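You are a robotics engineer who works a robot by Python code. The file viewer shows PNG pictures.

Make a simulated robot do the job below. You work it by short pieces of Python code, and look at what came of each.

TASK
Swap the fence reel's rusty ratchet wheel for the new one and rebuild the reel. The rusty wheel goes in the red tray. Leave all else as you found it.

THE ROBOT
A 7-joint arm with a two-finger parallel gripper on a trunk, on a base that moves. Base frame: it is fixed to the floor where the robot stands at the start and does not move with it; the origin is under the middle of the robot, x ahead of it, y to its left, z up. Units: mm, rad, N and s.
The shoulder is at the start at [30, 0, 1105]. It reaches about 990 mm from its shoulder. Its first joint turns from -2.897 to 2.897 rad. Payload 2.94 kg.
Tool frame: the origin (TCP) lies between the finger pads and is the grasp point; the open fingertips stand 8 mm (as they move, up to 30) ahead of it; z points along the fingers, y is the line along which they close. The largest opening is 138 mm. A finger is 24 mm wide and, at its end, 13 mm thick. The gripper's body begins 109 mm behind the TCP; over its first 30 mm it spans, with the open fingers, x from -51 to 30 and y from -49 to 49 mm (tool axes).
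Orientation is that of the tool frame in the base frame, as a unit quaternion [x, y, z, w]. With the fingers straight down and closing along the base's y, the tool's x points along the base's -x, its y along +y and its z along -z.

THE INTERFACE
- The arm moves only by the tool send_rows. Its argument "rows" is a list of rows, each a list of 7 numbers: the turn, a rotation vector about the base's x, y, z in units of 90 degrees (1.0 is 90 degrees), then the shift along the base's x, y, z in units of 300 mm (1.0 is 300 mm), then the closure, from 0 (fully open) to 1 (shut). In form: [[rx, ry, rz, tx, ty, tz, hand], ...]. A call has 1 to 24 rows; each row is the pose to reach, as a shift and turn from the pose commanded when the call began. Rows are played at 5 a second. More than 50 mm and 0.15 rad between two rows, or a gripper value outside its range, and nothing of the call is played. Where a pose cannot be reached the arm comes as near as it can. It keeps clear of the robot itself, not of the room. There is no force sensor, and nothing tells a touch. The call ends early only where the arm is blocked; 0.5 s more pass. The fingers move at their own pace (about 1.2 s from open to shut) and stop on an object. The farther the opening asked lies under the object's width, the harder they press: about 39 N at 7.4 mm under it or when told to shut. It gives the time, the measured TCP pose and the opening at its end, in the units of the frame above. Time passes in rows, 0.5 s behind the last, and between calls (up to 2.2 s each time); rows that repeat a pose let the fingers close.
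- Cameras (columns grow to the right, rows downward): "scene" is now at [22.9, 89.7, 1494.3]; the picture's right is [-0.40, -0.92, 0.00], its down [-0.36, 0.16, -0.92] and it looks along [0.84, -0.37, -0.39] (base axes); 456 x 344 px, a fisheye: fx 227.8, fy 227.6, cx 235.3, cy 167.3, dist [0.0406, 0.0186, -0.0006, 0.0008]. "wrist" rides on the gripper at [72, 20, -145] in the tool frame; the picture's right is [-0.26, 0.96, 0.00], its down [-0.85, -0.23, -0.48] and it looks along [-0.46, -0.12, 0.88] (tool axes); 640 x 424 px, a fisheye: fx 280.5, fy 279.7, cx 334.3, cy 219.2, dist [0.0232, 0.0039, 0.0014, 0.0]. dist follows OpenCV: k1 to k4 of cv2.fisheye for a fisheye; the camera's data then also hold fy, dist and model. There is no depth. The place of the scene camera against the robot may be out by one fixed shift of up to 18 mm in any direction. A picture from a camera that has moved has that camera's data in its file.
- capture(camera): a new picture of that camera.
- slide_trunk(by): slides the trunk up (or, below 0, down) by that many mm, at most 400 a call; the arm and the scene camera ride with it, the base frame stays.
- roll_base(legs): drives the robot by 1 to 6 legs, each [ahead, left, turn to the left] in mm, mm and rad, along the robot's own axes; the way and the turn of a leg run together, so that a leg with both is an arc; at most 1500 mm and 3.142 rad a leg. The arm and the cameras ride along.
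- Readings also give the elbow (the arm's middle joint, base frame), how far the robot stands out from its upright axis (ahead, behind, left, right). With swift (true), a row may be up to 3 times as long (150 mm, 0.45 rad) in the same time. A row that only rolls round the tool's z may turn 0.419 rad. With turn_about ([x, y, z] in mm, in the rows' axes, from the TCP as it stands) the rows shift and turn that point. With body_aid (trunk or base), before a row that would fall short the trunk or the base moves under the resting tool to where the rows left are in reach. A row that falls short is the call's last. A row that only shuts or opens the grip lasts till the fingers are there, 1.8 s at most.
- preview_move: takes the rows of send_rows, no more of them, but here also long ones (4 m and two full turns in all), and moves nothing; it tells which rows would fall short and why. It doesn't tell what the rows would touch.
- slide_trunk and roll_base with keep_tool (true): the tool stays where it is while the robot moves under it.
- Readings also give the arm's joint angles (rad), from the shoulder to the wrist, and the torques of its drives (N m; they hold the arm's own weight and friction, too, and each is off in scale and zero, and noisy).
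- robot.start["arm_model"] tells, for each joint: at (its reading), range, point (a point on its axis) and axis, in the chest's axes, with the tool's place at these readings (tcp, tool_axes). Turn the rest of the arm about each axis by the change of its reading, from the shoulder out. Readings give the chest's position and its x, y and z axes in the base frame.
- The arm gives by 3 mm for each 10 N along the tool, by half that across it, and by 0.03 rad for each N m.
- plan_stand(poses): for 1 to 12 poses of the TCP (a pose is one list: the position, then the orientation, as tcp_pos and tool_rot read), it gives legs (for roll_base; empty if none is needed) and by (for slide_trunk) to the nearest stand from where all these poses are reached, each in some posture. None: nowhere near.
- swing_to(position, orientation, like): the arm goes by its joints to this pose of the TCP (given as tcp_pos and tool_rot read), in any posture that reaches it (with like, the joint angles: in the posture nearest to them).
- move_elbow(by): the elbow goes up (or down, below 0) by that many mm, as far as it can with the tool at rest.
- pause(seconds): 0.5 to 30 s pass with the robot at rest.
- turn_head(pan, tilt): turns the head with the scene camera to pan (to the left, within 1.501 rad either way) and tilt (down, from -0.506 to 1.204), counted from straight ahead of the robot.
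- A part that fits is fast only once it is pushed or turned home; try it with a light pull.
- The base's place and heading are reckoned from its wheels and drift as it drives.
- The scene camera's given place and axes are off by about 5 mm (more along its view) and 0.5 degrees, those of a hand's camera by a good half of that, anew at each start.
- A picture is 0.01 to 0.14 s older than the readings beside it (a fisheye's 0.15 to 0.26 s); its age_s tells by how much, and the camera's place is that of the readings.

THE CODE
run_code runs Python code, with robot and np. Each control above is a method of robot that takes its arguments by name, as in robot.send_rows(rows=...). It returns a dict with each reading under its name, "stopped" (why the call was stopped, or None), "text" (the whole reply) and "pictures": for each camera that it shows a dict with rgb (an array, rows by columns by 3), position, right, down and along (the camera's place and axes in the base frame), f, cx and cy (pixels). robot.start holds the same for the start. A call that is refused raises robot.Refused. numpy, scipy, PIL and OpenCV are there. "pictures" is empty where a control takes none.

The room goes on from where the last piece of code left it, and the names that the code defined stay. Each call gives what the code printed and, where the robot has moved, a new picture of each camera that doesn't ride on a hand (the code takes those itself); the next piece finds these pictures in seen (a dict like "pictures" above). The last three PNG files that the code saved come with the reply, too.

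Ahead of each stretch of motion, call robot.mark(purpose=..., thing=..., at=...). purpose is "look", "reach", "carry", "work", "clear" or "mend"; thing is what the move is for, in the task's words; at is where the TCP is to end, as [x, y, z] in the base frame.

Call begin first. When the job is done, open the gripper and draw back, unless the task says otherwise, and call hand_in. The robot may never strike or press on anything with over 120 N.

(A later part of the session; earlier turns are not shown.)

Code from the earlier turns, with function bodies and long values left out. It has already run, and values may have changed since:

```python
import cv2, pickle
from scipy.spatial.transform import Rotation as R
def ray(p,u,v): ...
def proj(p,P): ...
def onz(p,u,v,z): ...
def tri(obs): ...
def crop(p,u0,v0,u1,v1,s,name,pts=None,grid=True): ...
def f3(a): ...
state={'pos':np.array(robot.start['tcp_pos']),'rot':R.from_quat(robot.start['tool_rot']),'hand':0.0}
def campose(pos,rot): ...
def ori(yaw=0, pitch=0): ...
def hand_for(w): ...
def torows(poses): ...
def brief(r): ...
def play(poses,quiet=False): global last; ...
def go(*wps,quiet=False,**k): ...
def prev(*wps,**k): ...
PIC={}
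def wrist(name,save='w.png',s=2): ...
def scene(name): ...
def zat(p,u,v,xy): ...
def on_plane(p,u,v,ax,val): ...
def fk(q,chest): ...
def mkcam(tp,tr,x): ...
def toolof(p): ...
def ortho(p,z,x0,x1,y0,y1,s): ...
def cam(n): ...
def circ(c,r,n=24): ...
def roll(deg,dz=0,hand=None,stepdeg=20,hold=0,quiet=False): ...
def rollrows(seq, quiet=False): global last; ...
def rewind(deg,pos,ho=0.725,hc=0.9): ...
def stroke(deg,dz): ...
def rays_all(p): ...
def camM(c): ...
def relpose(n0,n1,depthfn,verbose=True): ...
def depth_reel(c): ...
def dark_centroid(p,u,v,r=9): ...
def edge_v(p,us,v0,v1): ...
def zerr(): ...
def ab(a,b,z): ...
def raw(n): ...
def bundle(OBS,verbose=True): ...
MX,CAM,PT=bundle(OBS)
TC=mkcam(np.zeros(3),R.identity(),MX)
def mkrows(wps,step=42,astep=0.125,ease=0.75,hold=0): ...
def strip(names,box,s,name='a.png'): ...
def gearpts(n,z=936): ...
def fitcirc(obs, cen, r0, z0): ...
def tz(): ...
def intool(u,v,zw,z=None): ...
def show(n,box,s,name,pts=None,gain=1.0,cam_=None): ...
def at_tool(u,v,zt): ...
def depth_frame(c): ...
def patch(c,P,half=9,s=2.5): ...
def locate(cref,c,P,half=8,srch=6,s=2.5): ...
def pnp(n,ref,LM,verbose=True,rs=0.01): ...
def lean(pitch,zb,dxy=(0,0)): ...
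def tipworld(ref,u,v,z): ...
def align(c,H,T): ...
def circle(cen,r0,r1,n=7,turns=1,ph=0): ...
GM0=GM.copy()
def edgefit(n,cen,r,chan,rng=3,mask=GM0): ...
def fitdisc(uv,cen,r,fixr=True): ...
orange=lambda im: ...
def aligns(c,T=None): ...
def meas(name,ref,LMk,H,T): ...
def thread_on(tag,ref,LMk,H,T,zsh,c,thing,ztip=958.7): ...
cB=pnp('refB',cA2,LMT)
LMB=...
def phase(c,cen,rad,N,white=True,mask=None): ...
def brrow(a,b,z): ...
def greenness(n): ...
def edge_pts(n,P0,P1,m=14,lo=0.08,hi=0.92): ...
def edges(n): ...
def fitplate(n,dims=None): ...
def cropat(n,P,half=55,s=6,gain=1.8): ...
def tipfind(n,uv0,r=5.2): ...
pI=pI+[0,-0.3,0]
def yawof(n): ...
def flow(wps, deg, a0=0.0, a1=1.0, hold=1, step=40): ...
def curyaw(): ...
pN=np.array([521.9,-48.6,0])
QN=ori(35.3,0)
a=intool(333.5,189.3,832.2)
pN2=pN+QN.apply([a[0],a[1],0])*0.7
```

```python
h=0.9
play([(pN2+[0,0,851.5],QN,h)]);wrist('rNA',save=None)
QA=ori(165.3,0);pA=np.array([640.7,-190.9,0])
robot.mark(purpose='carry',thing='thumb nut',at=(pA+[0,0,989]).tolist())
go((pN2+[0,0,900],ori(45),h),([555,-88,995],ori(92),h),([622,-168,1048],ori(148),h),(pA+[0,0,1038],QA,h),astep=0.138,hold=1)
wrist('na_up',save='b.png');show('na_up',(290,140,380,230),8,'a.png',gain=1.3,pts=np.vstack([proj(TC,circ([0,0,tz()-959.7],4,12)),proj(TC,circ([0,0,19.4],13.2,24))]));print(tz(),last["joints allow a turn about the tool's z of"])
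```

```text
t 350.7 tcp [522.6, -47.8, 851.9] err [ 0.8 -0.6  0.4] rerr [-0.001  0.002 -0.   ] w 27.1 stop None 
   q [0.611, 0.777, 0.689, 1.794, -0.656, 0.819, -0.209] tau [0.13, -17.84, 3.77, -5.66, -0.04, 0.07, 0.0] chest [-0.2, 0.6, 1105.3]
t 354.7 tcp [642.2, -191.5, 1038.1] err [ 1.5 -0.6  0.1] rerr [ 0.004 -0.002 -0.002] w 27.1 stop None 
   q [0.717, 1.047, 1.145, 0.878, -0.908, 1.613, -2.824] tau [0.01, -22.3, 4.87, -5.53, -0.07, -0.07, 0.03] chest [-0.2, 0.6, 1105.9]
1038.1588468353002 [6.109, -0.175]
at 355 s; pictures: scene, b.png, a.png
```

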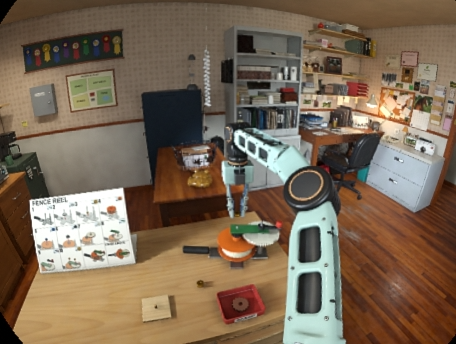

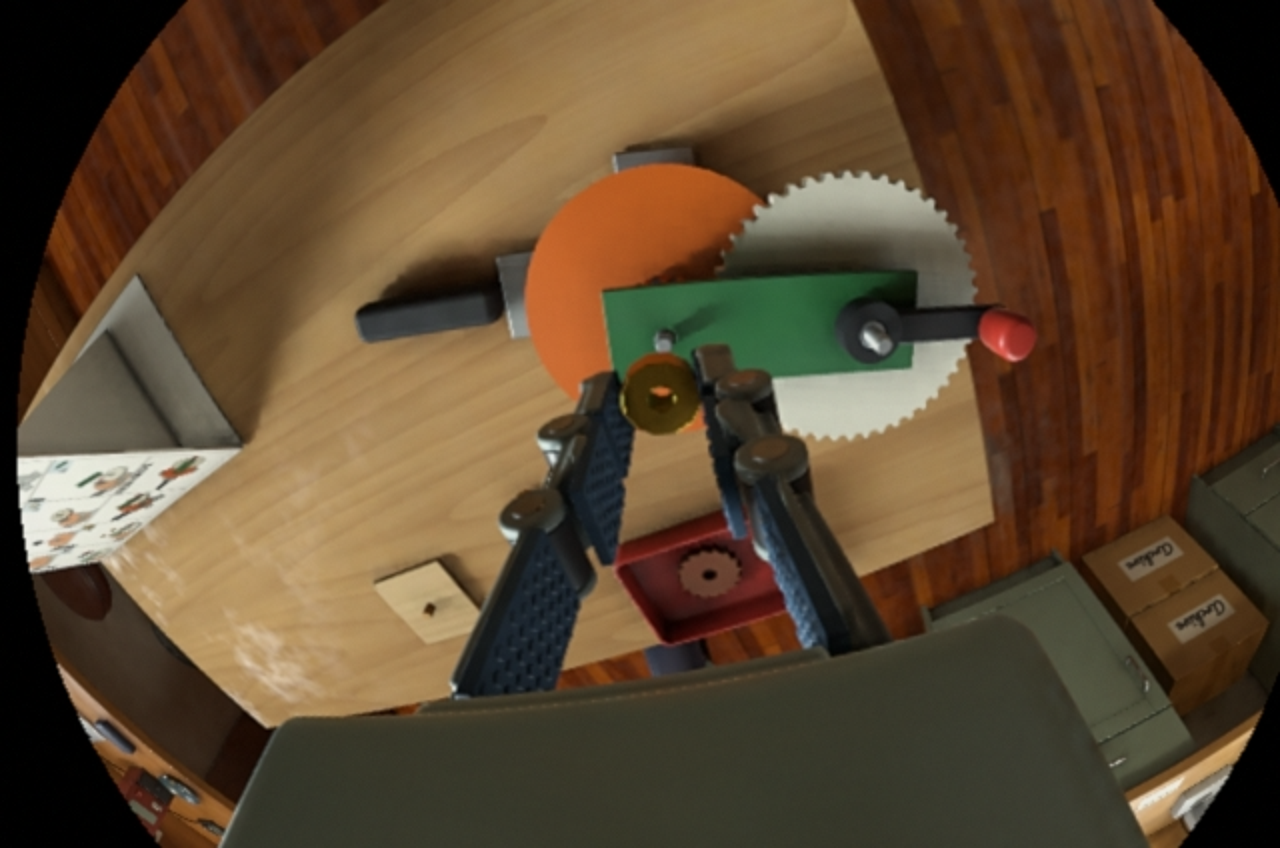

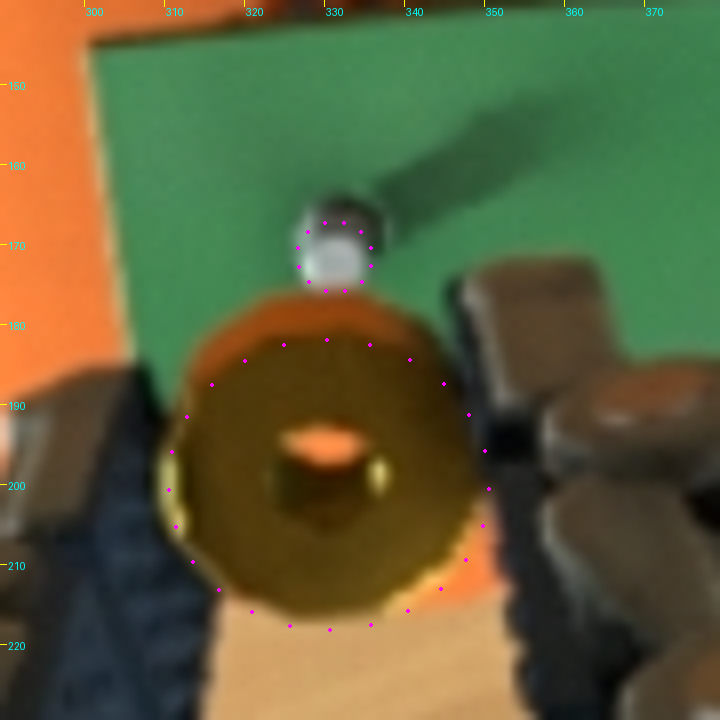

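```python
Ht=at_tool(330.0,199.3,19.4);H=np.array([Ht[0],Ht[1],31.5]);S=intool(331.5,171.8,959.7);print(Ht,S)
pA=pA+QA.apply([S[0]-Ht[0],S[1]-Ht[1],0])*0.7;pA[2]=0;print(pA)
go((pA+[0,0,995],QA,h),step=16,hold=1)
t0=last['joint torques'][1]
wrist('na_1',save='b.png');print(tz())
strip(['uA5','na_1'],(280,140,400,240),6,'a.png')
```

```text
[ 1.0450608  -0.11131381 19.4       ] [-0.14803715  0.07928233 78.45884684]
[ 639.85831268 -190.81711959    0.        ]
t 355.9 tcp [640.0, -192.1, 993.7] err [ 0.1 -1.3 -1.3] rerr [ 0.004 -0.002 -0.002] w 27.1 stop None 
   q [0.757, 1.091, 1.157, 0.976, -0.946, 1.532, -2.78] tau [0.48, -23.35, 5.9, -5.13, 0.02, 0.08, -0.04] chest [-0.2, 0.6, 1105.3]
994.0221214862044
at 356 s; pictures: scene, b.png, a.png
```

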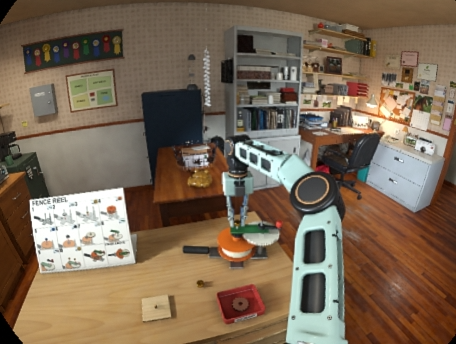

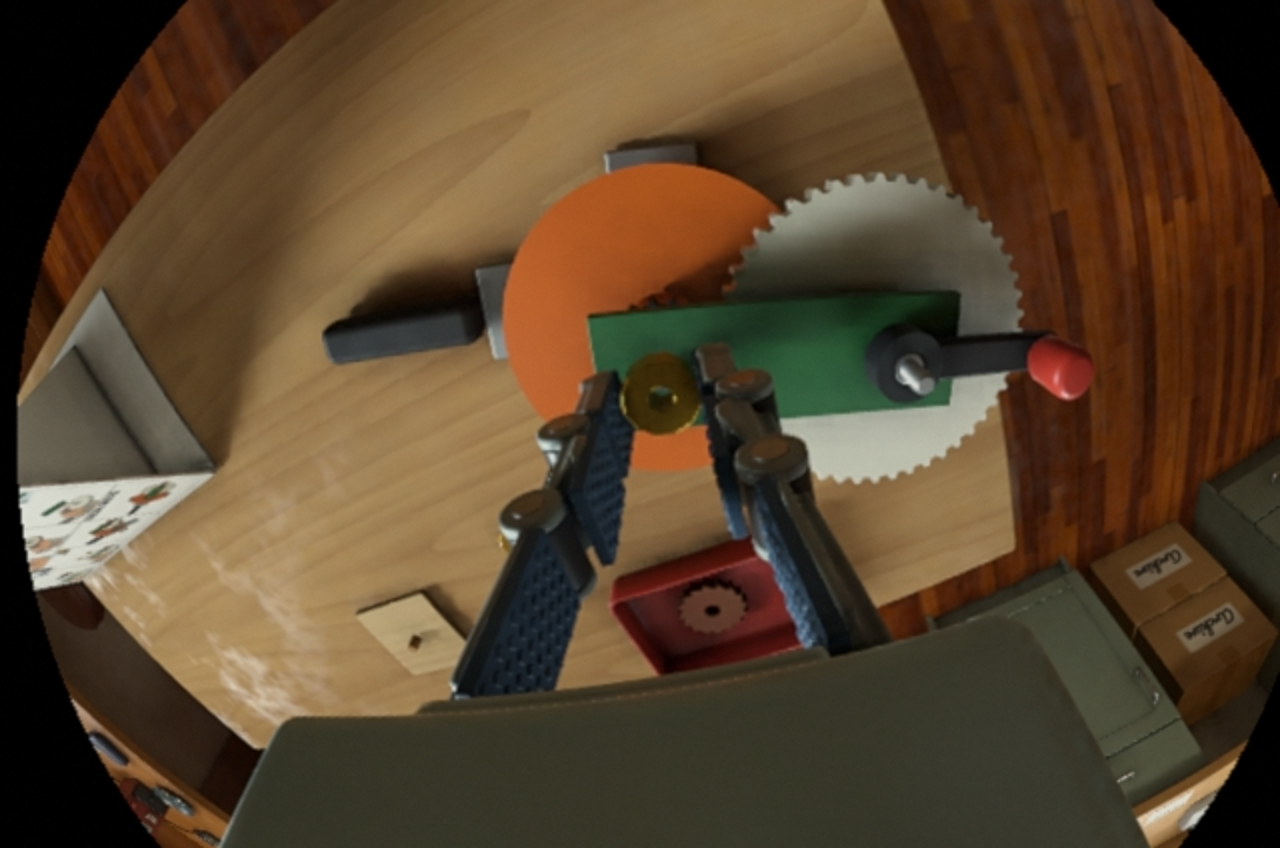

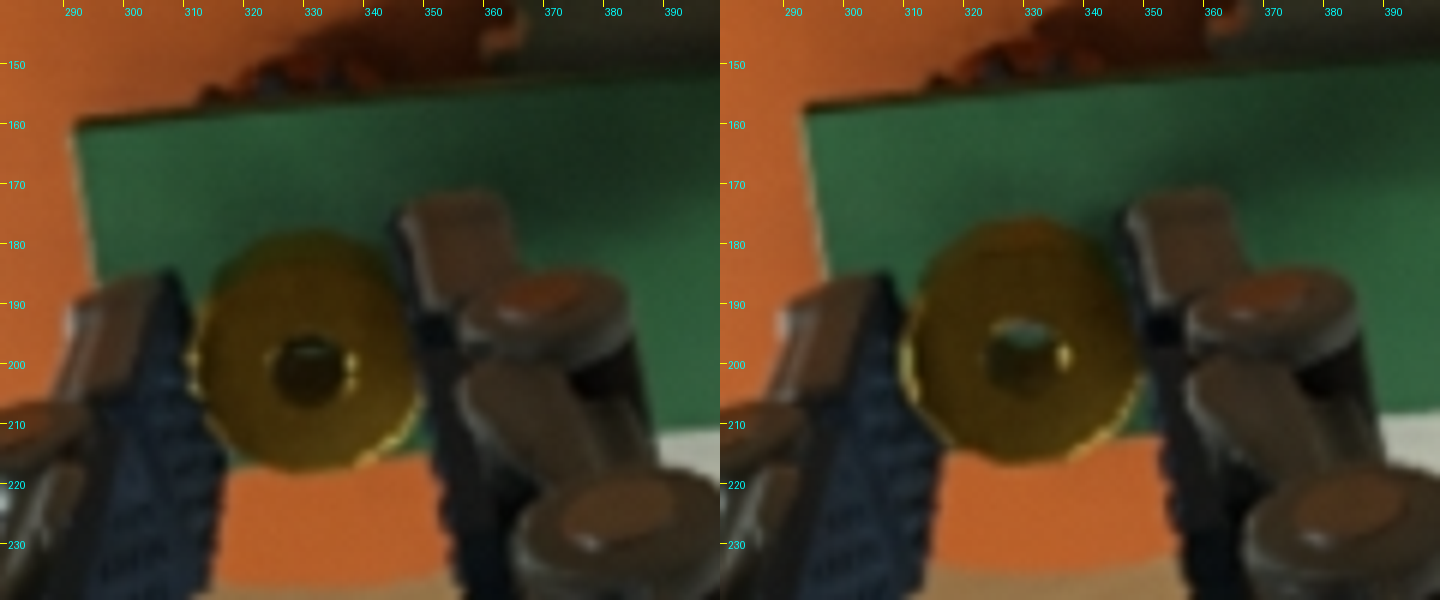

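```python
tp,tr=toolof(PIC['na_up']);cN=mkcam(np.array([tp[0],tp[1],1038.6]),tr,MX);cN['rgb']=PIC['na_up']['rgb'];cN['tp']=np.array([tp[0],tp[1],1038.6]);cN['tr']=tr
LMN=[onz(cN,u,v,z) for u,v,z in [(300.7,144.8,950.2),(458,135.3,950.2),(455.5,183,950.2),(437.7,171.5,978),(307,78,828),(347,75,828),(249,128,830),(187.5,292,828),(219,281,828),(354.5,287.5,826),(496,260,820),(430,88,935),(470,103,935),(390,94,935),(440,217,935),(120,222,820),(69,138,820)]]
TN=onz(cN,331.5,171.8,959.7);print(TN,np.linalg.norm((TN-LMN[3])[:2]))
GMb=np.zeros_like(GM0,dtype=np.uint8);cv2.circle(GMb,(330,198),23,1,-1);GM=GM0|(GMb>0)
c=pnp('na_1',cN,LMN);e,zb=align(c,H,TN)
for n in ['uA3','uA4','uA5']:
    c_=pnp(n,cN,LMN[:3]+LMN[4:7]+LMN[11:15],rs=0.005);align(c_,at_tool(331,201.2,19.4)+[0,0,12],TN)
```

```text
[ 642.10085544 -191.38050623  959.7       ] 86.91219526244602
na_1 n 15 TCP [ 641.4 -191.4  996.1] vs read [1.4 0.7 2.4] tilt [-0.0035 -0.0007] med 0.12
  offset world [-0.46  0.13] tool [-0.48 -0.01] part bottom z 964.6
uA3 n 8 TCP [ 641.1 -192.5  987.8] vs read [ 0.1 -1.4  1.8] tilt [-0.0019 -0.0052] med 0.28
  offset world [1.45 0.94] tool [ 1.15 -1.3 ] part bottom z 956.4
uA4 n 9 TCP [ 642.4 -192.5  989.4] vs read [ 1.1 -1.3  2. ] tilt [-0.0041 -0.0017] med 0.22
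  offset world [0.03 1.04] tool [-0.26 -1.01] part bottom z 958.0
uA5 n 9 TCP [ 642.  -192.9  993.8] vs read [ 0.6 -1.2  1.7] tilt [-0.0046 -0.0036] med 0.22
  offset world [0.46 1.47] tool [ 0.07 -1.54] part bottom z 962.4
at 356 s; pictures: none, as the robot has not moved
```

```python
LMN[3]=onz(cN,440,173,978)
pA=pA+e*0.8+QA.apply([0,0.15,0]);pA[2]=0
play([(pA+[0,0,z],QA,h) for z in (993,991,989,987.5,987.5)],quiet=True)
wrist('na_2',save=None);c=pnp('na_2',cN,LMN);e,zb=align(c,H,TN);print(last['joint torques'],last['joint torques'][1]-t0,zerr(),tz())
strip(['uA3','uA4','na_2'],(300,165,362,230),8,'a.png')
```

```text
na_2 n 15 TCP [ 640.5 -191.3  989.2] vs read [ 1.1 -0.1  3.2] tilt [-0.0027 -0.0004] med 0.1
  offset world [0.46 0.09] tool [ 0.42 -0.2 ] part bottom z 957.7
[2.22, -23.36, 5.53, -6.47, -0.7, 0.0, -0.03] -0.00999999999999801 -1.1782872126425445 986.3217127873575
at 357 s; pictures: scene, a.png
```

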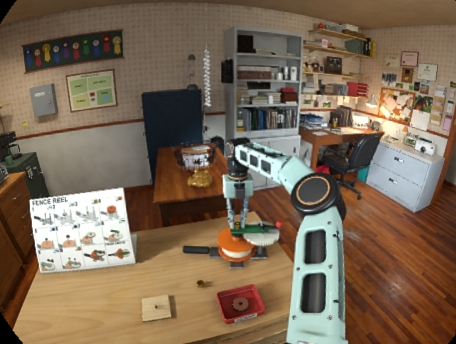

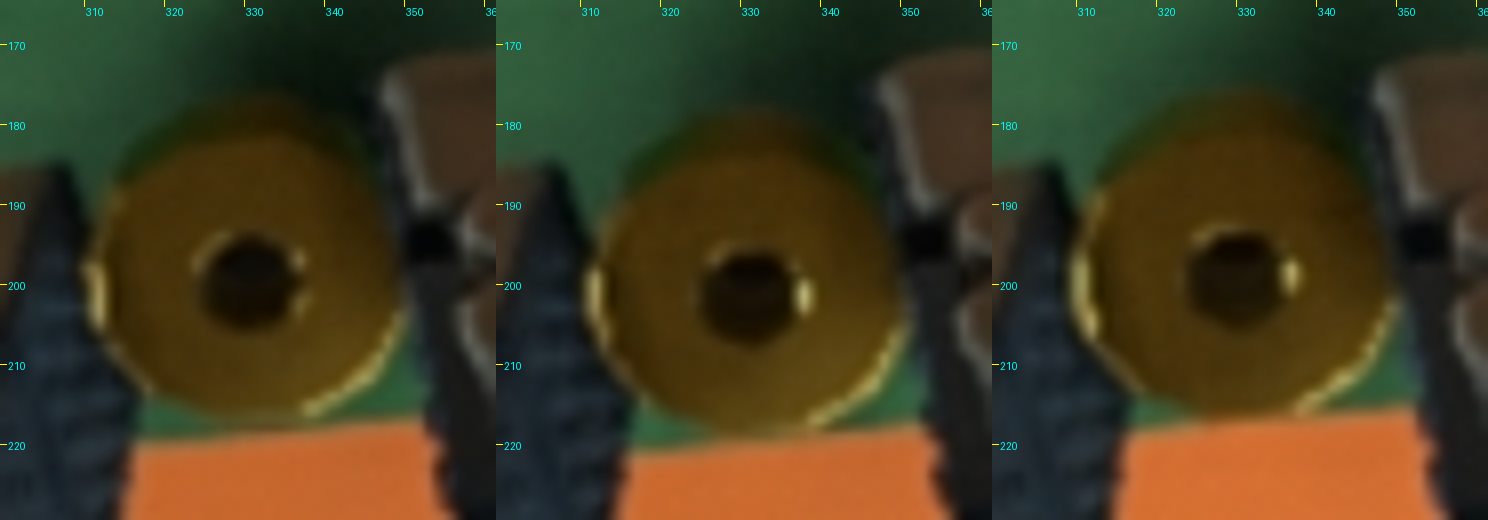

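```python
pA=pA+e*0.5;pA[2]=0
play([(pA+[0,0,z],QA,h) for z in (986,985,985)],quiet=True)
wrist('na_3',save=None);c=pnp('na_3',cN,LMN);e,zb=align(c,H,TN);print(last['joint torques'],last['joint torques'][1]-t0,zerr(),tz())
strip(['na_2','na_3'],(300,165,362,230),8,'a.png')
```

```text
na_3 n 15 TCP [ 640.5 -190.9  988.3] vs read [1.1 0.3 2.3] tilt [-0.0026 -0.0006] med 0.1
  offset world [ 0.46 -0.31] tool [0.52 0.18] part bottom z 956.8
[0.97, -20.88, 4.51, -4.79, -0.55, -0.47, 0.04] 2.4700000000000024 0.9051217339684854 985.9051217339685
at 358 s; pictures: scene, a.png
```

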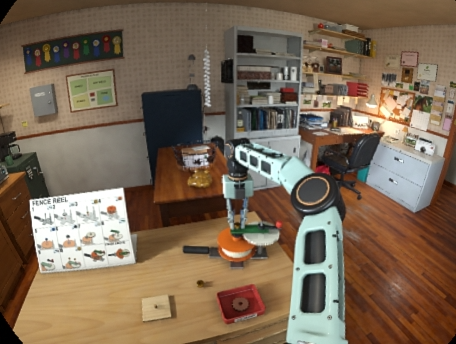

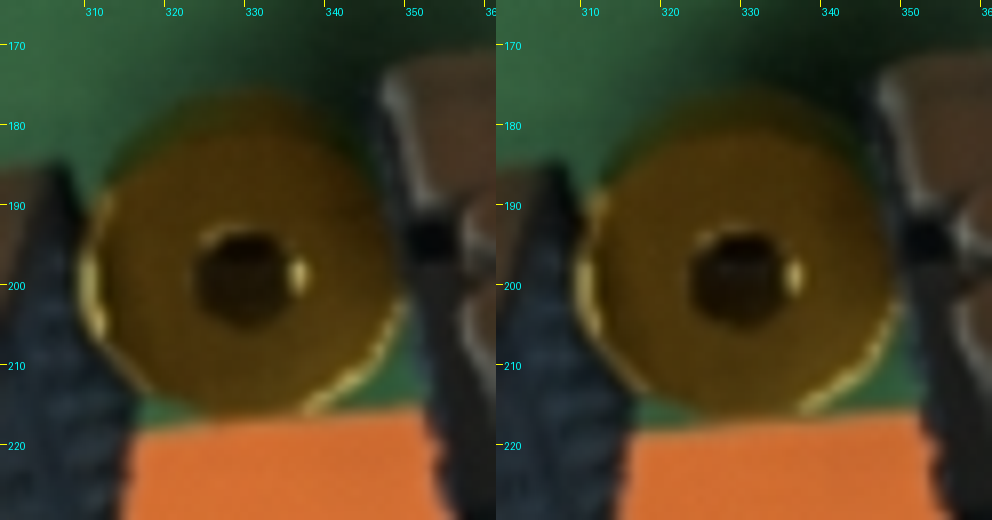

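```python
def stroke2(deg,dz,ecc,ax=None,tail=0):
    n=int(np.ceil(abs(deg)/22.1));p0=state['pos'].copy();w=state['rot'].apply([ecc[0],ecc[1],0]);w[2]=0
    seq=[]
    for i in range(n):
        f=(i+1)/n;a=deg*f
        seq.append((a,p0+w-R.from_euler('z',a,degrees=True).apply(w)+[0,0,dz*f],state['hand']))
    return rollrows(seq+[seq[-1]]*tail)
AX=state['pos']+QA.apply([0.8,-0.1,0]);print(AX)
robot.mark(purpose='work',thing='thumb nut',at=[AX[0],AX[1],981.0])
try: stroke2(-330,-1.4,(0.8,-0.1))
except robot.Refused as ex: print(ex); stroke(-330,-1.4)
print(zerr(),tz(),curyaw())
wrist('sA1',save='b.png');strip(['na_3','sA1'],(300,165,362,230),8,'a.png')
```

```text
[ 640.47787126 -190.92003136  985.        ]
t 361.3 tcp [639.5, -192.3, 985.2] err [-0.2 -1.1  1.6] rerr [ 0.003 -0.004 -0.   ] w 27.1 stop None 
   q [0.394, 0.853, 0.182, 0.997, -0.138, 1.3, 2.637] tau [0.67, -21.08, -0.33, -7.85, -0.18, -0.7, 0.06] chest [-0.7, 0.9, 1105.8]
1.5714693926579457 985.171469392658 -164.69999999999996
at 361 s; pictures: scene, b.png, a.png
```

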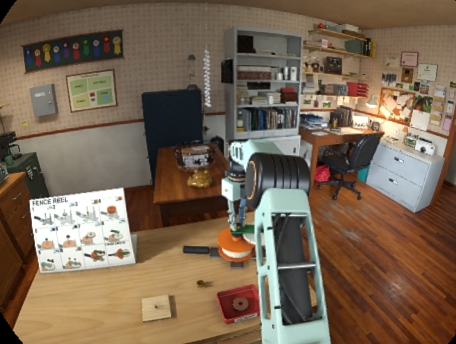

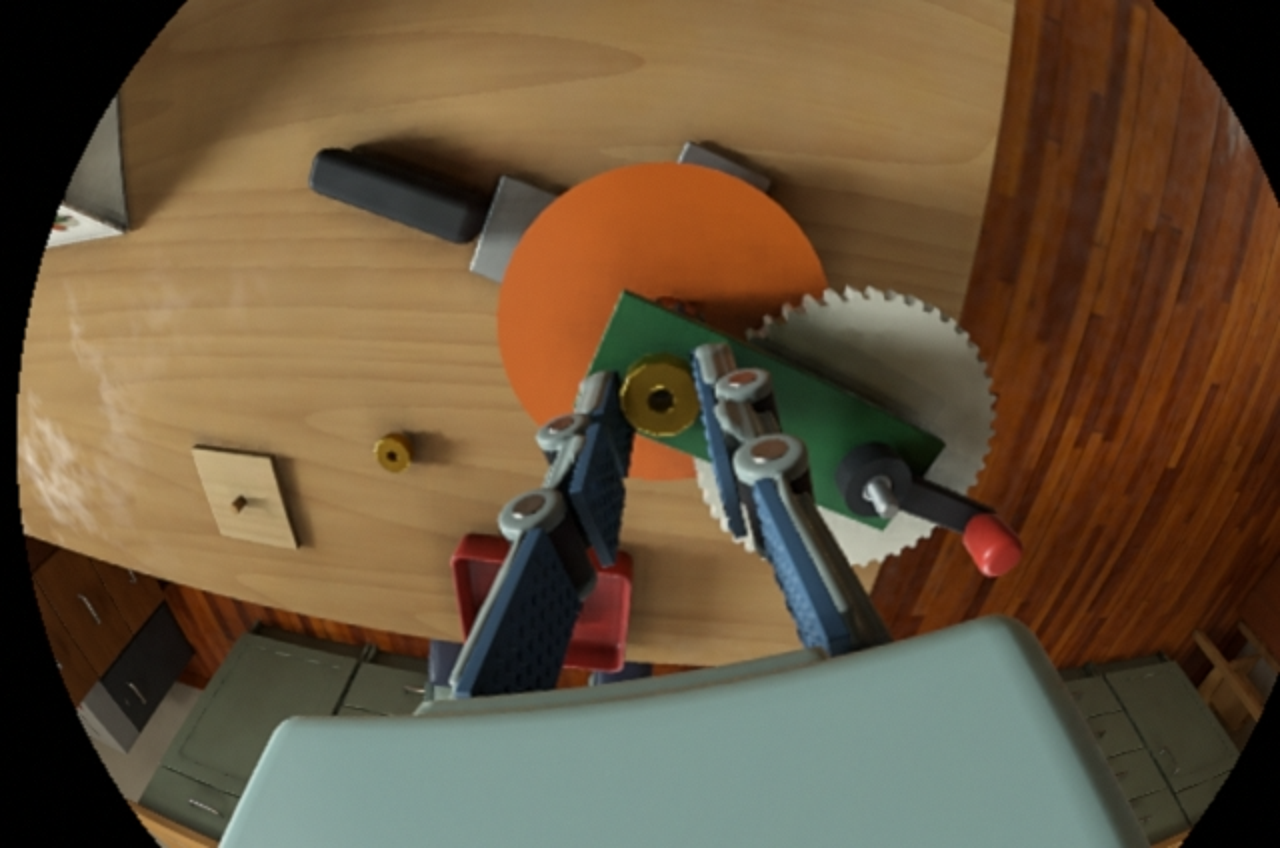

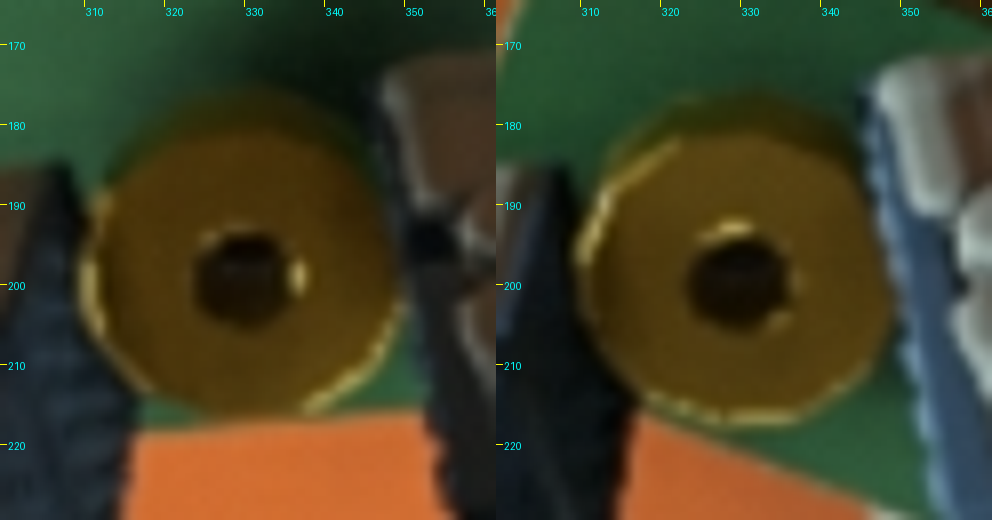

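```python
wrist('sA1b',save=None)
c=pnp('sA1b',cN,LMN);e,zb=align(c,H,TN)
c=pnp('sA1b',cN,LMN[:4]+LMN[11:15],rs=0.004);e,zb=align(c,H,TN)
c=pnp('na_3',cN,LMN[:4]+LMN[11:15],rs=0.004);e,zb=align(c,H,TN)
c=pnp('uA1',cN,LMN[:3]+LMN[11:15],rs=0.004);e,zb=align(c,H,TN)
c=pnp('gA',cN,LMN[:3]+LMN[11:15],rs=0.004);e,zb=align(c,H,TN)
strip(['gA','uA1','sA1b'],(300,165,362,230),8,'a.png')
```

```text
sA1b n 9 TCP [ 640.3 -192.1  986.5] vs read [0.8 0.2 1.3] tilt [-0.0057 -0.0019] med 0.11
  offset world [0.64 0.27] tool [ 0.69 -0.09] part bottom z 955.0
sA1b n 4 TCP [ 640.5 -192.   986.9] vs read [1.  0.3 1.7] tilt [-0.0059 -0.0033] med 0.07
  offset world [0.48 0.12] tool [0.5  0.01] part bottom z 955.4
na_3 n 7 TCP [ 640.4 -191.3  989.3] vs read [ 1.  -0.1  3.3] tilt [-0.007  -0.0073] med 0.22
  offset world [ 0.46 -0.19] tool [0.5  0.06] part bottom z 957.8
uA1 n 5 TCP [ 641.1 -192.3  986.1] vs read [-0.  -1.   1.9] tilt [-0.0023 -0.0032] med 0.22
  offset world [-0.04  0.47] tool [ 0.09 -0.46] part bottom z 954.6
Traceback (most recent call last):
  File "code165", line 6, in <module>
    c=pnp('gA',cN,LMN[:3]+LMN[11:15],rs=0.004);e,zb=align(c,H,TN)
  File "code84", line 24, in pnp
    s=least_squares(f,d,loss='soft_l1');d=s.x
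  File "code84", line 23, in <lambda>
    f=lambda d:np.r_[(proj(mkcam(tp+d[:3],R.from_rotvec(d[3:]/300)*tr,MX),X)-q).ravel()/0.25,d[3:]/300/rs]
                      ~~~~^^^^^^^^^^^^^^^^^^^^^^^^^^^^^^^^^^^^^^^^^^^^^^^^^^
  File "code2", line 15, in proj
    P=np.atleast_2d(np.array(P,float))-p['position']
      ~~~~~~~~~~~~~~~~~~~~~~~~~~~~~~~~^~~~~~~~~~~~~~
ValueError: operands could not be broadcast together with shapes (1,0) (3,)
at 361 s; pictures: none, as the robot has not moved
```

```python
AX=np.array([640.7,-190.9,0])
rewind(330,AX+[0,0,986.0])
wrist('rA2',save=None);c=pnp('rA2',cN,LMN);print(tz())
strip(['na_3','rA2'],(290,150,372,232),7,'a.png')
```

```text
t 366.1 tcp [641.1, -192.4, 985.3] err [ 0.4 -1.5 -0.7] rerr [0.002 0.004 0.004] w 27.1 stop None 
   q [0.754, 1.103, 1.154, 0.979, -0.955, 1.525, -2.78] tau [0.84, -22.7, 5.4, -5.23, -0.29, 0.12, 0.0] chest [-0.1, 0.7, 1105.3]
rA2 n 15 TCP [ 642.1 -191.3  987.2] vs read [1.  1.1 1.9] tilt [0.0005 0.002 ] med 0.15
985.687574818671
at 366 s; pictures: scene, a.png
```

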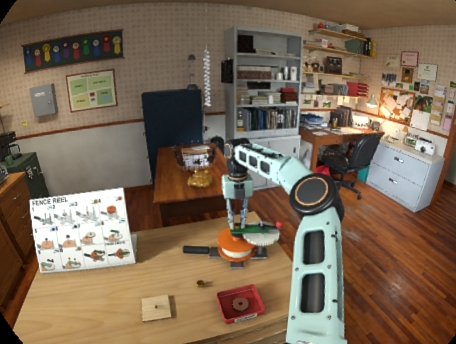

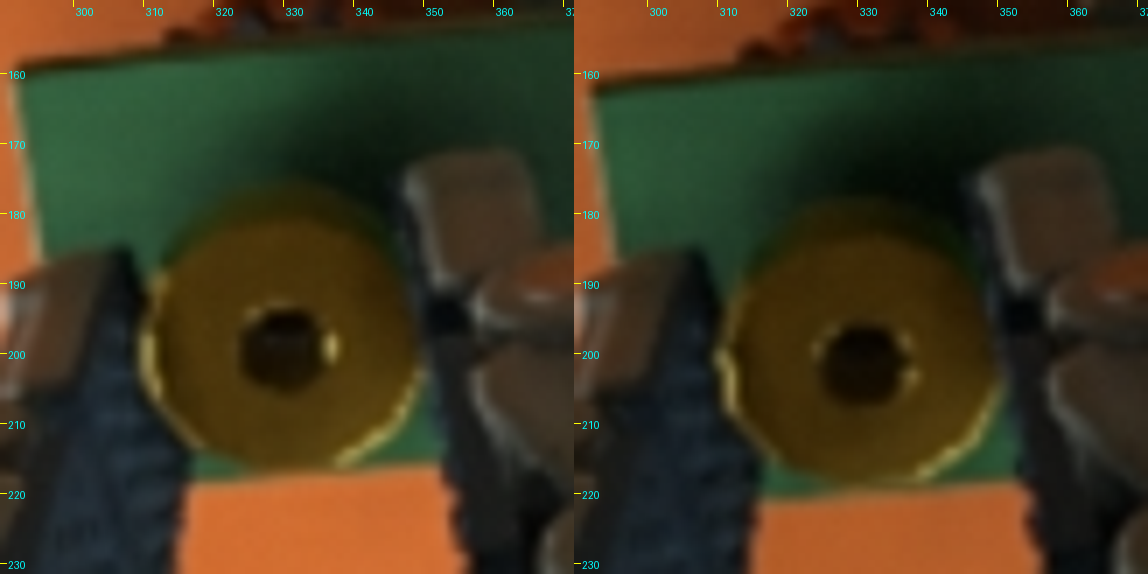

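```python
stroke2(-330,-1.4,(-0.4,0));print(zerr(),tz())
wrist('sA2',save=None);c=pnp('sA2',cN,LMN)
assert abs(last['joint torques'][6])<0.15
rewind(330,AX+[-0.3,0,984.7])
wrist('rA3',save=None);c=pnp('rA3',cN,LMN)
stroke2(-330,-1.4,(0,0));print(zerr(),tz())
wrist('sA3',save=None);c=pnp('sA3',cN,LMN)
strip(['sA1b','sA2','sA3'],(290,150,372,232),6,'a.png');strip(['rA2','rA3'],(290,150,372,232),6,'b.png')
```

```text
t 369.6 tcp [640.8, -191.3, 983.5] err [ 0.1 -0.6 -1.1] rerr [ 0.    -0.002 -0.004] w 27.1 stop None 
   q [0.386, 0.855, 0.171, 0.993, -0.133, 1.3, 2.642] tau [0.13, -23.41, 0.14, -8.05, -0.11, 0.05, 0.03] chest [-0.2, 0.6, 1105.7]
-0.5041063408419859 984.095893659158
sA2 n 10 TCP [ 641.8 -191.7  985.6] vs read [ 1.  -0.4  2.1] tilt [-0.0045 -0.0008] med 0.15
t 374.2 tcp [642.0, -191.2, 983.6] err [ 1.6 -0.3 -1.1] rerr [ 0.004 -0.001  0.006] w 25.0 stop None 
   q [0.757, 1.105, 1.157, 0.984, -0.958, 1.518, -2.78] tau [1.61, -23.4, 5.42, -5.29, -0.41, 0.47, 0.01] chest [-0.6, 0.8, 1104.6]
rA3 n 15 TCP [ 642.7 -191.5  985.1] vs read [ 0.7 -0.3  1.5] tilt [-0.0021  0.0012] med 0.09
t 377.7 tcp [641.0, -191.0, 981.8] err [ 0.6 -0.1 -1.5] rerr [ 0.004 -0.001 -0.006] w 24.9 stop None 
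   q [0.401, 0.859, 0.202, 0.993, -0.155, 1.3, 2.651] tau [1.16, -24.41, -0.8, -8.3, -0.67, 0.88, 0.06] chest [-0.3, 0.4, 1104.0]
-1.5066959648618194 981.7933040351382
sA3 n 10 TCP [ 642.6 -191.5  983.8] vs read [ 1.6 -0.5  2. ] tilt [-0.0047 -0.0031] med 0.17
at 378 s; pictures: scene, a.png, b.png
```

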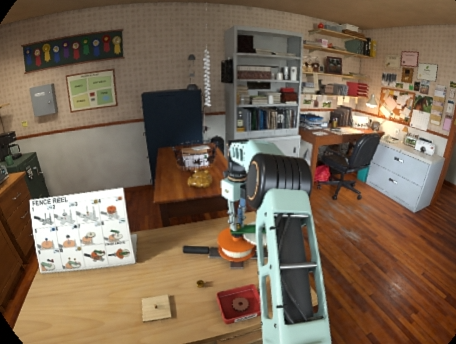

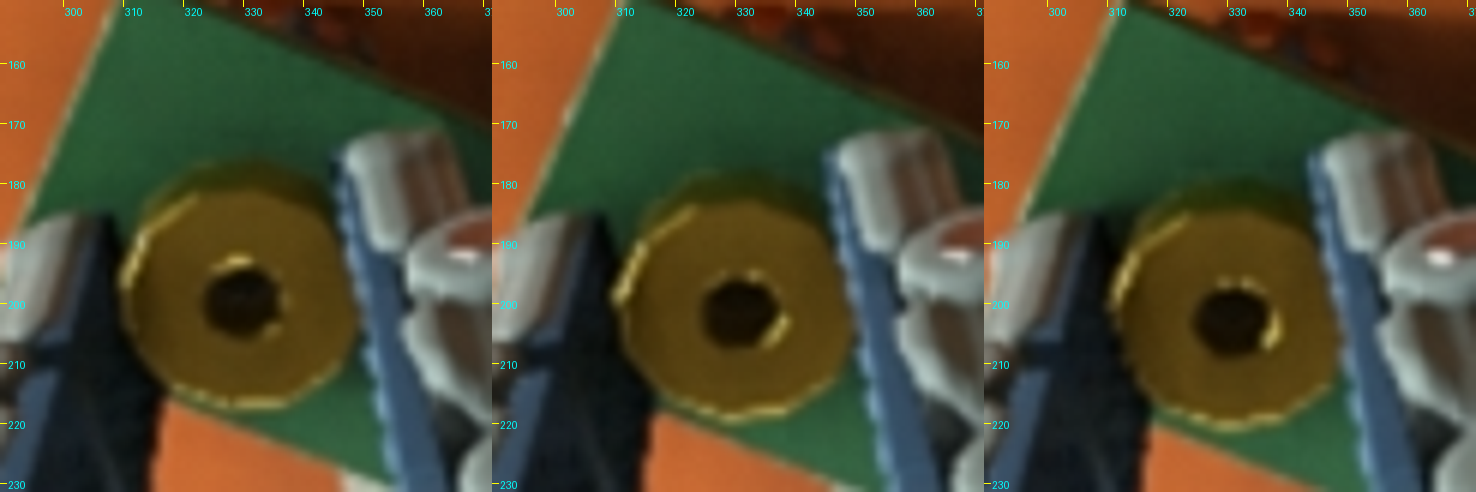

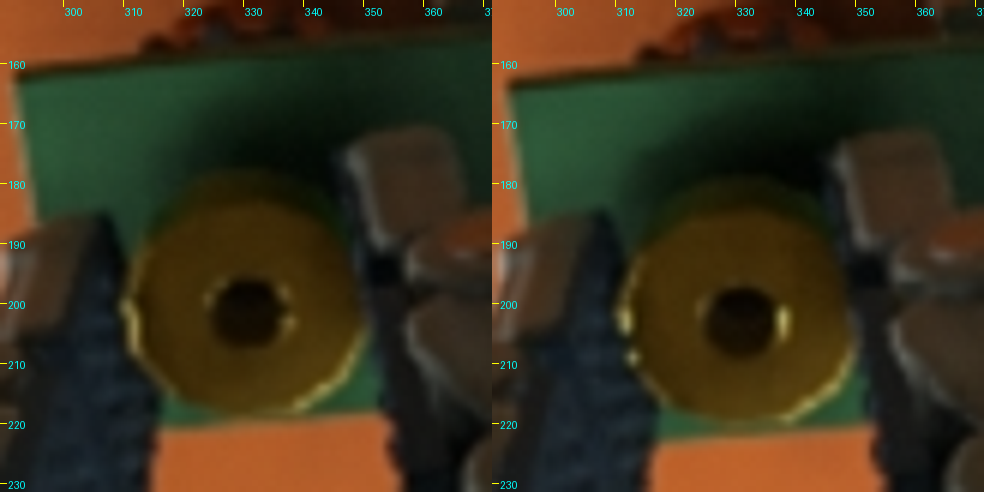

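```python
rewind(330,AX+[-0.9,0,984.2])
wrist('rA4',save=None);c=pnp('rA4',cN,LMN)
AX4=state['pos'].copy()
n=13;rollrows([(-22*(i+1),AX4+np.array([0.7,0,-1.2])*(i+1)/n,0.9) for i in range(n)]);print(zerr(),tz(),curyaw())
wrist('sA4',save='b.png');c=pnp('sA4',cB,LMB)
strip(['rA3','rA4','sA4','gA'],(300,165,362,232),6,'a.png')
```

```text
t 382.5 tcp [641.3, -191.5, 983.9] err [ 1.5 -0.6 -0.3] rerr [ 0.002 -0.    -0.   ] w 26.9 stop None 
   q [0.761, 1.11, 1.166, 0.988, -0.969, 1.522, -2.77] tau [0.18, -22.88, 5.27, -5.04, -0.3, 0.11, 0.07] chest [-0.4, 0.1, 1106.0]
rA4 n 14 TCP [ 641.7 -191.2  985.1] vs read [0.4 0.3 1.2] tilt [0.0012 0.0015] med 0.09
t 385.5 tcp [642.0, -191.6, 982.7] err [ 1.5 -0.7 -0.3] rerr [-0.001 -0.005  0.002] w 26.9 stop None 
   q [0.475, 0.873, 0.356, 0.995, -0.279, 1.312, 1.937] tau [0.73, -21.9, 1.1, -6.92, 0.06, -0.01, 0.06] chest [-0.0, -1.0, 1104.7]
-0.19397677705637761 982.8060232229436 -120.70000000000002
Traceback (most recent call last):
  File "code168", line 5, in <module>
    wrist('sA4',save='b.png');c=pnp('sA4',cB,LMB)
                                ~~~^^^^^^^^^^^^^^
  File "code84", line 24, in pnp
    s=least_squares(f,d,loss='soft_l1');d=s.x
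  File "code84", line 23, in <lambda>
    f=lambda d:np.r_[(proj(mkcam(tp+d[:3],R.from_rotvec(d[3:]/300)*tr,MX),X)-q).ravel()/0.25,d[3:]/300/rs]
                      ~~~~^^^^^^^^^^^^^^^^^^^^^^^^^^^^^^^^^^^^^^^^^^^^^^^^^^
  File "code2", line 15, in proj
    P=np.atleast_2d(np.array(P,float))-p['position']
      ~~~~~~~~~~~~~~~~~~~~~~~~~~~~~~~~^~~~~~~~~~~~~~
ValueError: operands could not be broadcast together with shapes (1,0) (3,)
at 386 s; pictures: scene, b.png
```

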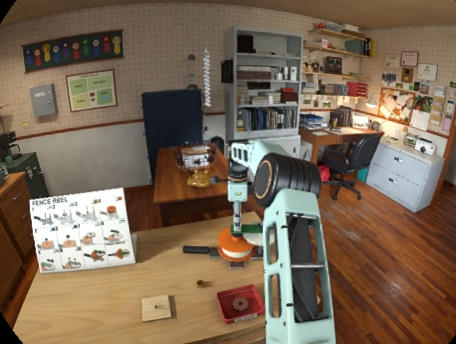

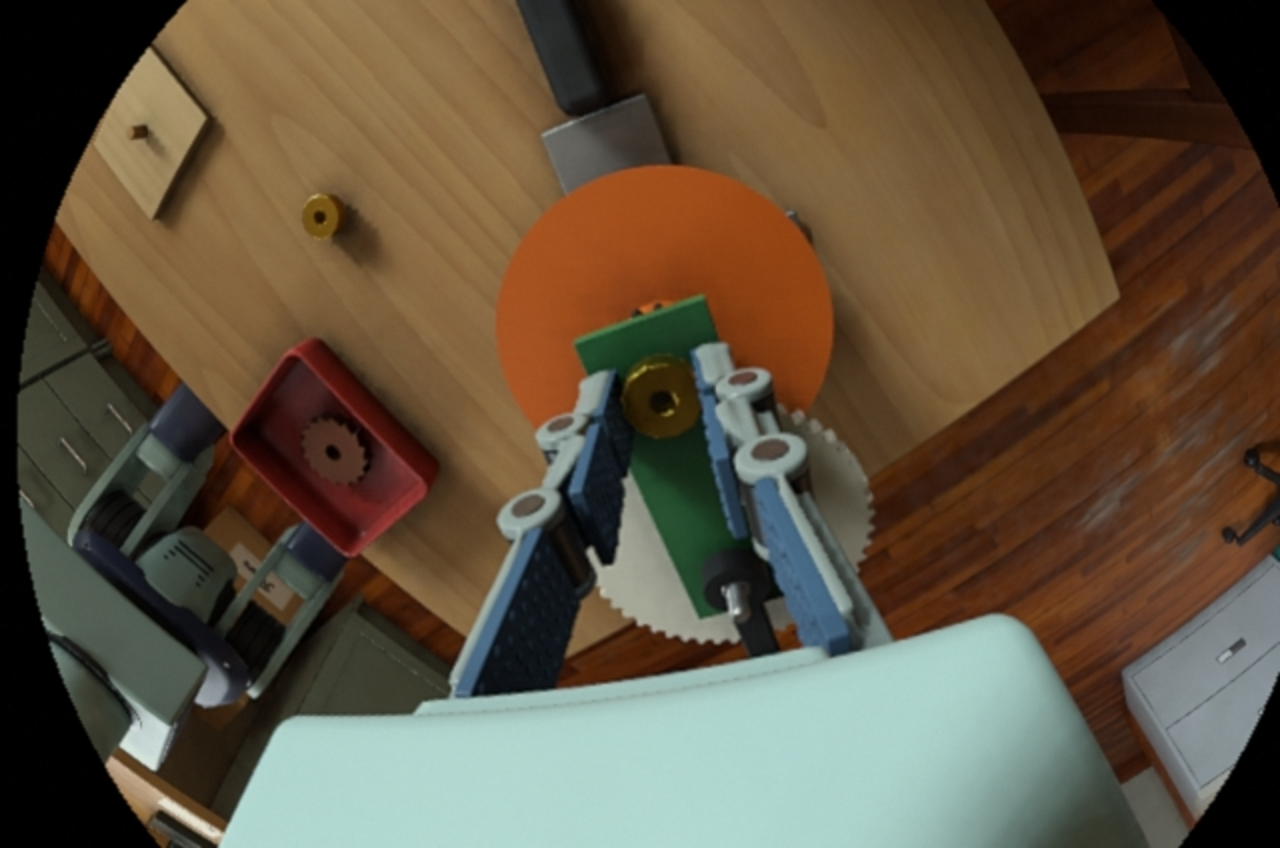

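```python
strip(['gA','gA2','gA3','sA4'],(295,140,365,232),6,'a.png')
for n in ['gA','gA2','gA3','gA4','gA5','gA6','gA7','gA8','gA9']: print(n,yawof(n))
```

```text
gA (array([ 644.1, -192.3,  981.4]), np.float64(-114.62))
gA2 (array([ 641.7, -191.4,  982.2]), np.float64(-114.73))
gA3 (array([ 640.8, -191.1, 1004.1]), np.float64(-114.66))
gA4 (array([ 641.1, -191. ,  984.4]), np.float64(-114.63))
gA5 (array([ 641.1, -191. ,  984.4]), np.float64(-114.65))
gA6 (array([ 641.1, -191. ,  984.4]), np.float64(-114.65))
gA7 (array([ 641.3, -190.9,  984.6]), np.float64(-69.51))
gA8 (array([ 640.6, -189.8,  985.4]), np.float64(65.14))
gA9 (array([ 640.2, -190.1,  985.9]), np.float64(165.6))
at 386 s; pictures: a.png
```

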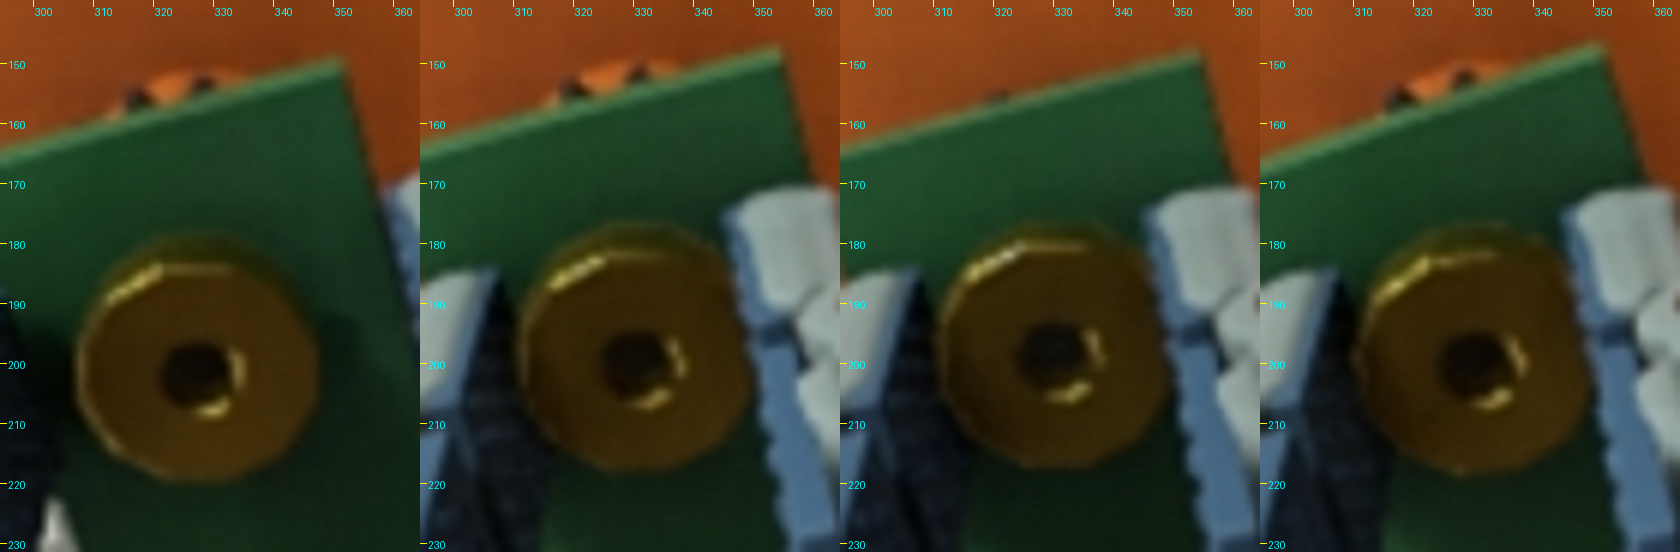

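```python
def feel(maxdeg,step=22,thr=0.2,drift=(0,0)):
    done=0
    while done<maxdeg-0.1:
        s=min(step,maxdeg-done);n=int(np.ceil(s/22.1));p0=state['pos'].copy()
        rollrows([(-s*(i+1)/n,p0+np.array([drift[0],drift[1],-1.5])*s*(i+1)/n/360,state['hand']) for i in range(n)],quiet=True);done+=s
        rq=(R.from_quat(last['tool_rot'])*state['rot'].inv()).as_rotvec()
        print(done,'yaw',round(curyaw(),1),'tau7',last['joint torques'][6],'rerr',rq.round(3),'w',last['grip_width'],'zerr',round(zerr(),1))
        if abs(last['joint torques'][6]-0.03)>thr: return done,True
    return done,False
print(feel(44))
wrist('sA4b',save='b.png')
```

```text
22 yaw -142.7 tau7 -0.02 rerr [-0.001 -0.004 -0.002] w 26.9 zerr -0.0
44 yaw -164.7 tau7 0.01 rerr [ 0.  0. -0.] w 26.9 zerr 0.2
(44, False)
at 387 s; pictures: scene, b.png
```

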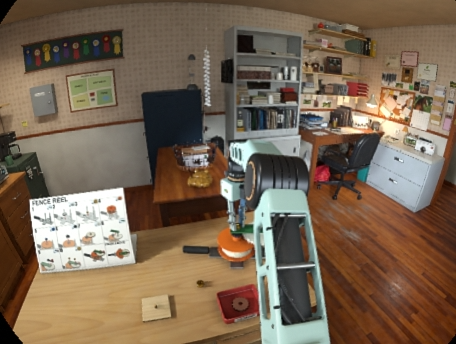

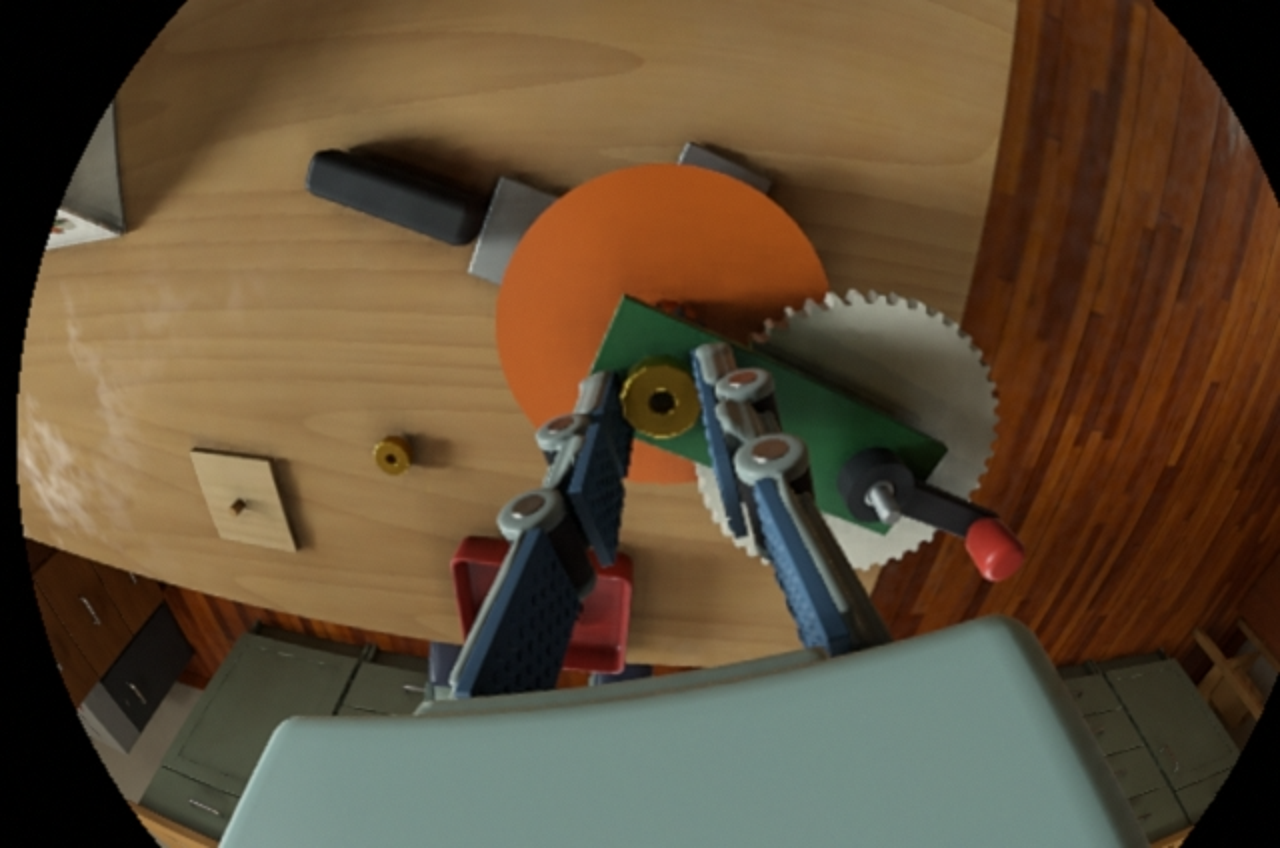

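```python
def knobang(n,ax):
    a=PIC[n]['rgb'].astype(float);cc=cam(n);uv=proj(cc,np.array([576.,-331,974]))
    m=(a[...,0]>1.9*a[...,1])&(a[...,0]>1.7*a[...,2])&(a[...,2]>0.78*a[...,1])&(a[...,0]>50)
    yy,xx=np.mgrid[:424,:640];m&=(xx-uv[0])**2+(yy-uv[1])**2<48**2
    if m.sum()<150: return None
    P=onz(cc,xx[m].mean(),yy[m].mean(),974);return round(np.degrees(np.arctan2(P[1]-ax[1],P[0]-ax[0])),1)
print([knobang(n,TN) for n in ['na_3','sA1b','rA2','sA2','rA4','sA4b']])
def feel(maxdeg,tag,step=22,thr=0.2,drift=(0,0),k0=-114.8):
    done=0
    while done<maxdeg-0.1:
        s=min(step,maxdeg-done);n=int(np.ceil(s/22.1));p0=state['pos'].copy()
        rollrows([(-s*(i+1)/n,p0+np.array([drift[0],drift[1],-1.5])*s*(i+1)/n/360,state['hand']) for i in range(n)],quiet=True);done+=s
        rq=(R.from_quat(last['tool_rot'])*state['rot'].inv()).as_rotvec();wrist(tag,save=None);ka=knobang(tag,TN)
        print(done,'yaw',round(curyaw(),1),'tau7',last['joint torques'][6],'rerr',rq.round(3),'w',last['grip_width'],'zerr',round(zerr(),1),'knob',ka)
        if abs(last['joint torques'][6]-0.03)>thr or (ka is not None and abs(ka-k0)>4): return done,True
    return done,False
rewind(330,AX+[-0.8,0,982.9])
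wrist('rA5',save=None)
print(feel(330,'fA',drift=(0.7,0)))
wrist('fA',save='b.png')
```

```text
[np.float64(-115.1), np.float64(-115.4), np.float64(-115.3), np.float64(-116.1), np.float64(-115.3), np.float64(-114.8)]
t 391.8 tcp [640.2, -190.5, 982.2] err [ 0.3  0.4 -0.7] rerr [-0.002  0.002 -0.002] w 26.9 stop None 
   q [0.757, 1.11, 1.164, 0.983, -0.967, 1.524, -2.768] tau [0.37, -22.78, 5.97, -4.92, -0.01, -0.06, -0.01] chest [0.2, -1.0, 1104.7]
22 yaw 143.3 tau7 0.03 rerr [-0.001  0.003 -0.005] w 26.9 zerr 0.0 knob -117.5
44 yaw 121.3 tau7 0.0 rerr [ 0.001  0.002 -0.002] w 26.9 zerr -0.3 knob -118.4
66 yaw 99.3 tau7 0.06 rerr [0.003 0.003 0.001] w 26.9 zerr -0.4 knob None
88 yaw 77.3 tau7 -0.02 rerr [ 0.002  0.001 -0.002] w 26.9 zerr -0.3 knob None
110 yaw 55.3 tau7 0.05 rerr [ 0.003 -0.001 -0.009] w 26.9 zerr -0.7 knob None
132 yaw 33.3 tau7 0.22 rerr [0.002 0.001 0.003] w 26.9 zerr -0.5 knob -118.6
154 yaw 11.3 tau7 0.27 rerr [0.    0.    0.005] w 26.9 zerr -0.3 knob -119.0
(154, True)
at 396 s; pictures: scene, b.png
```

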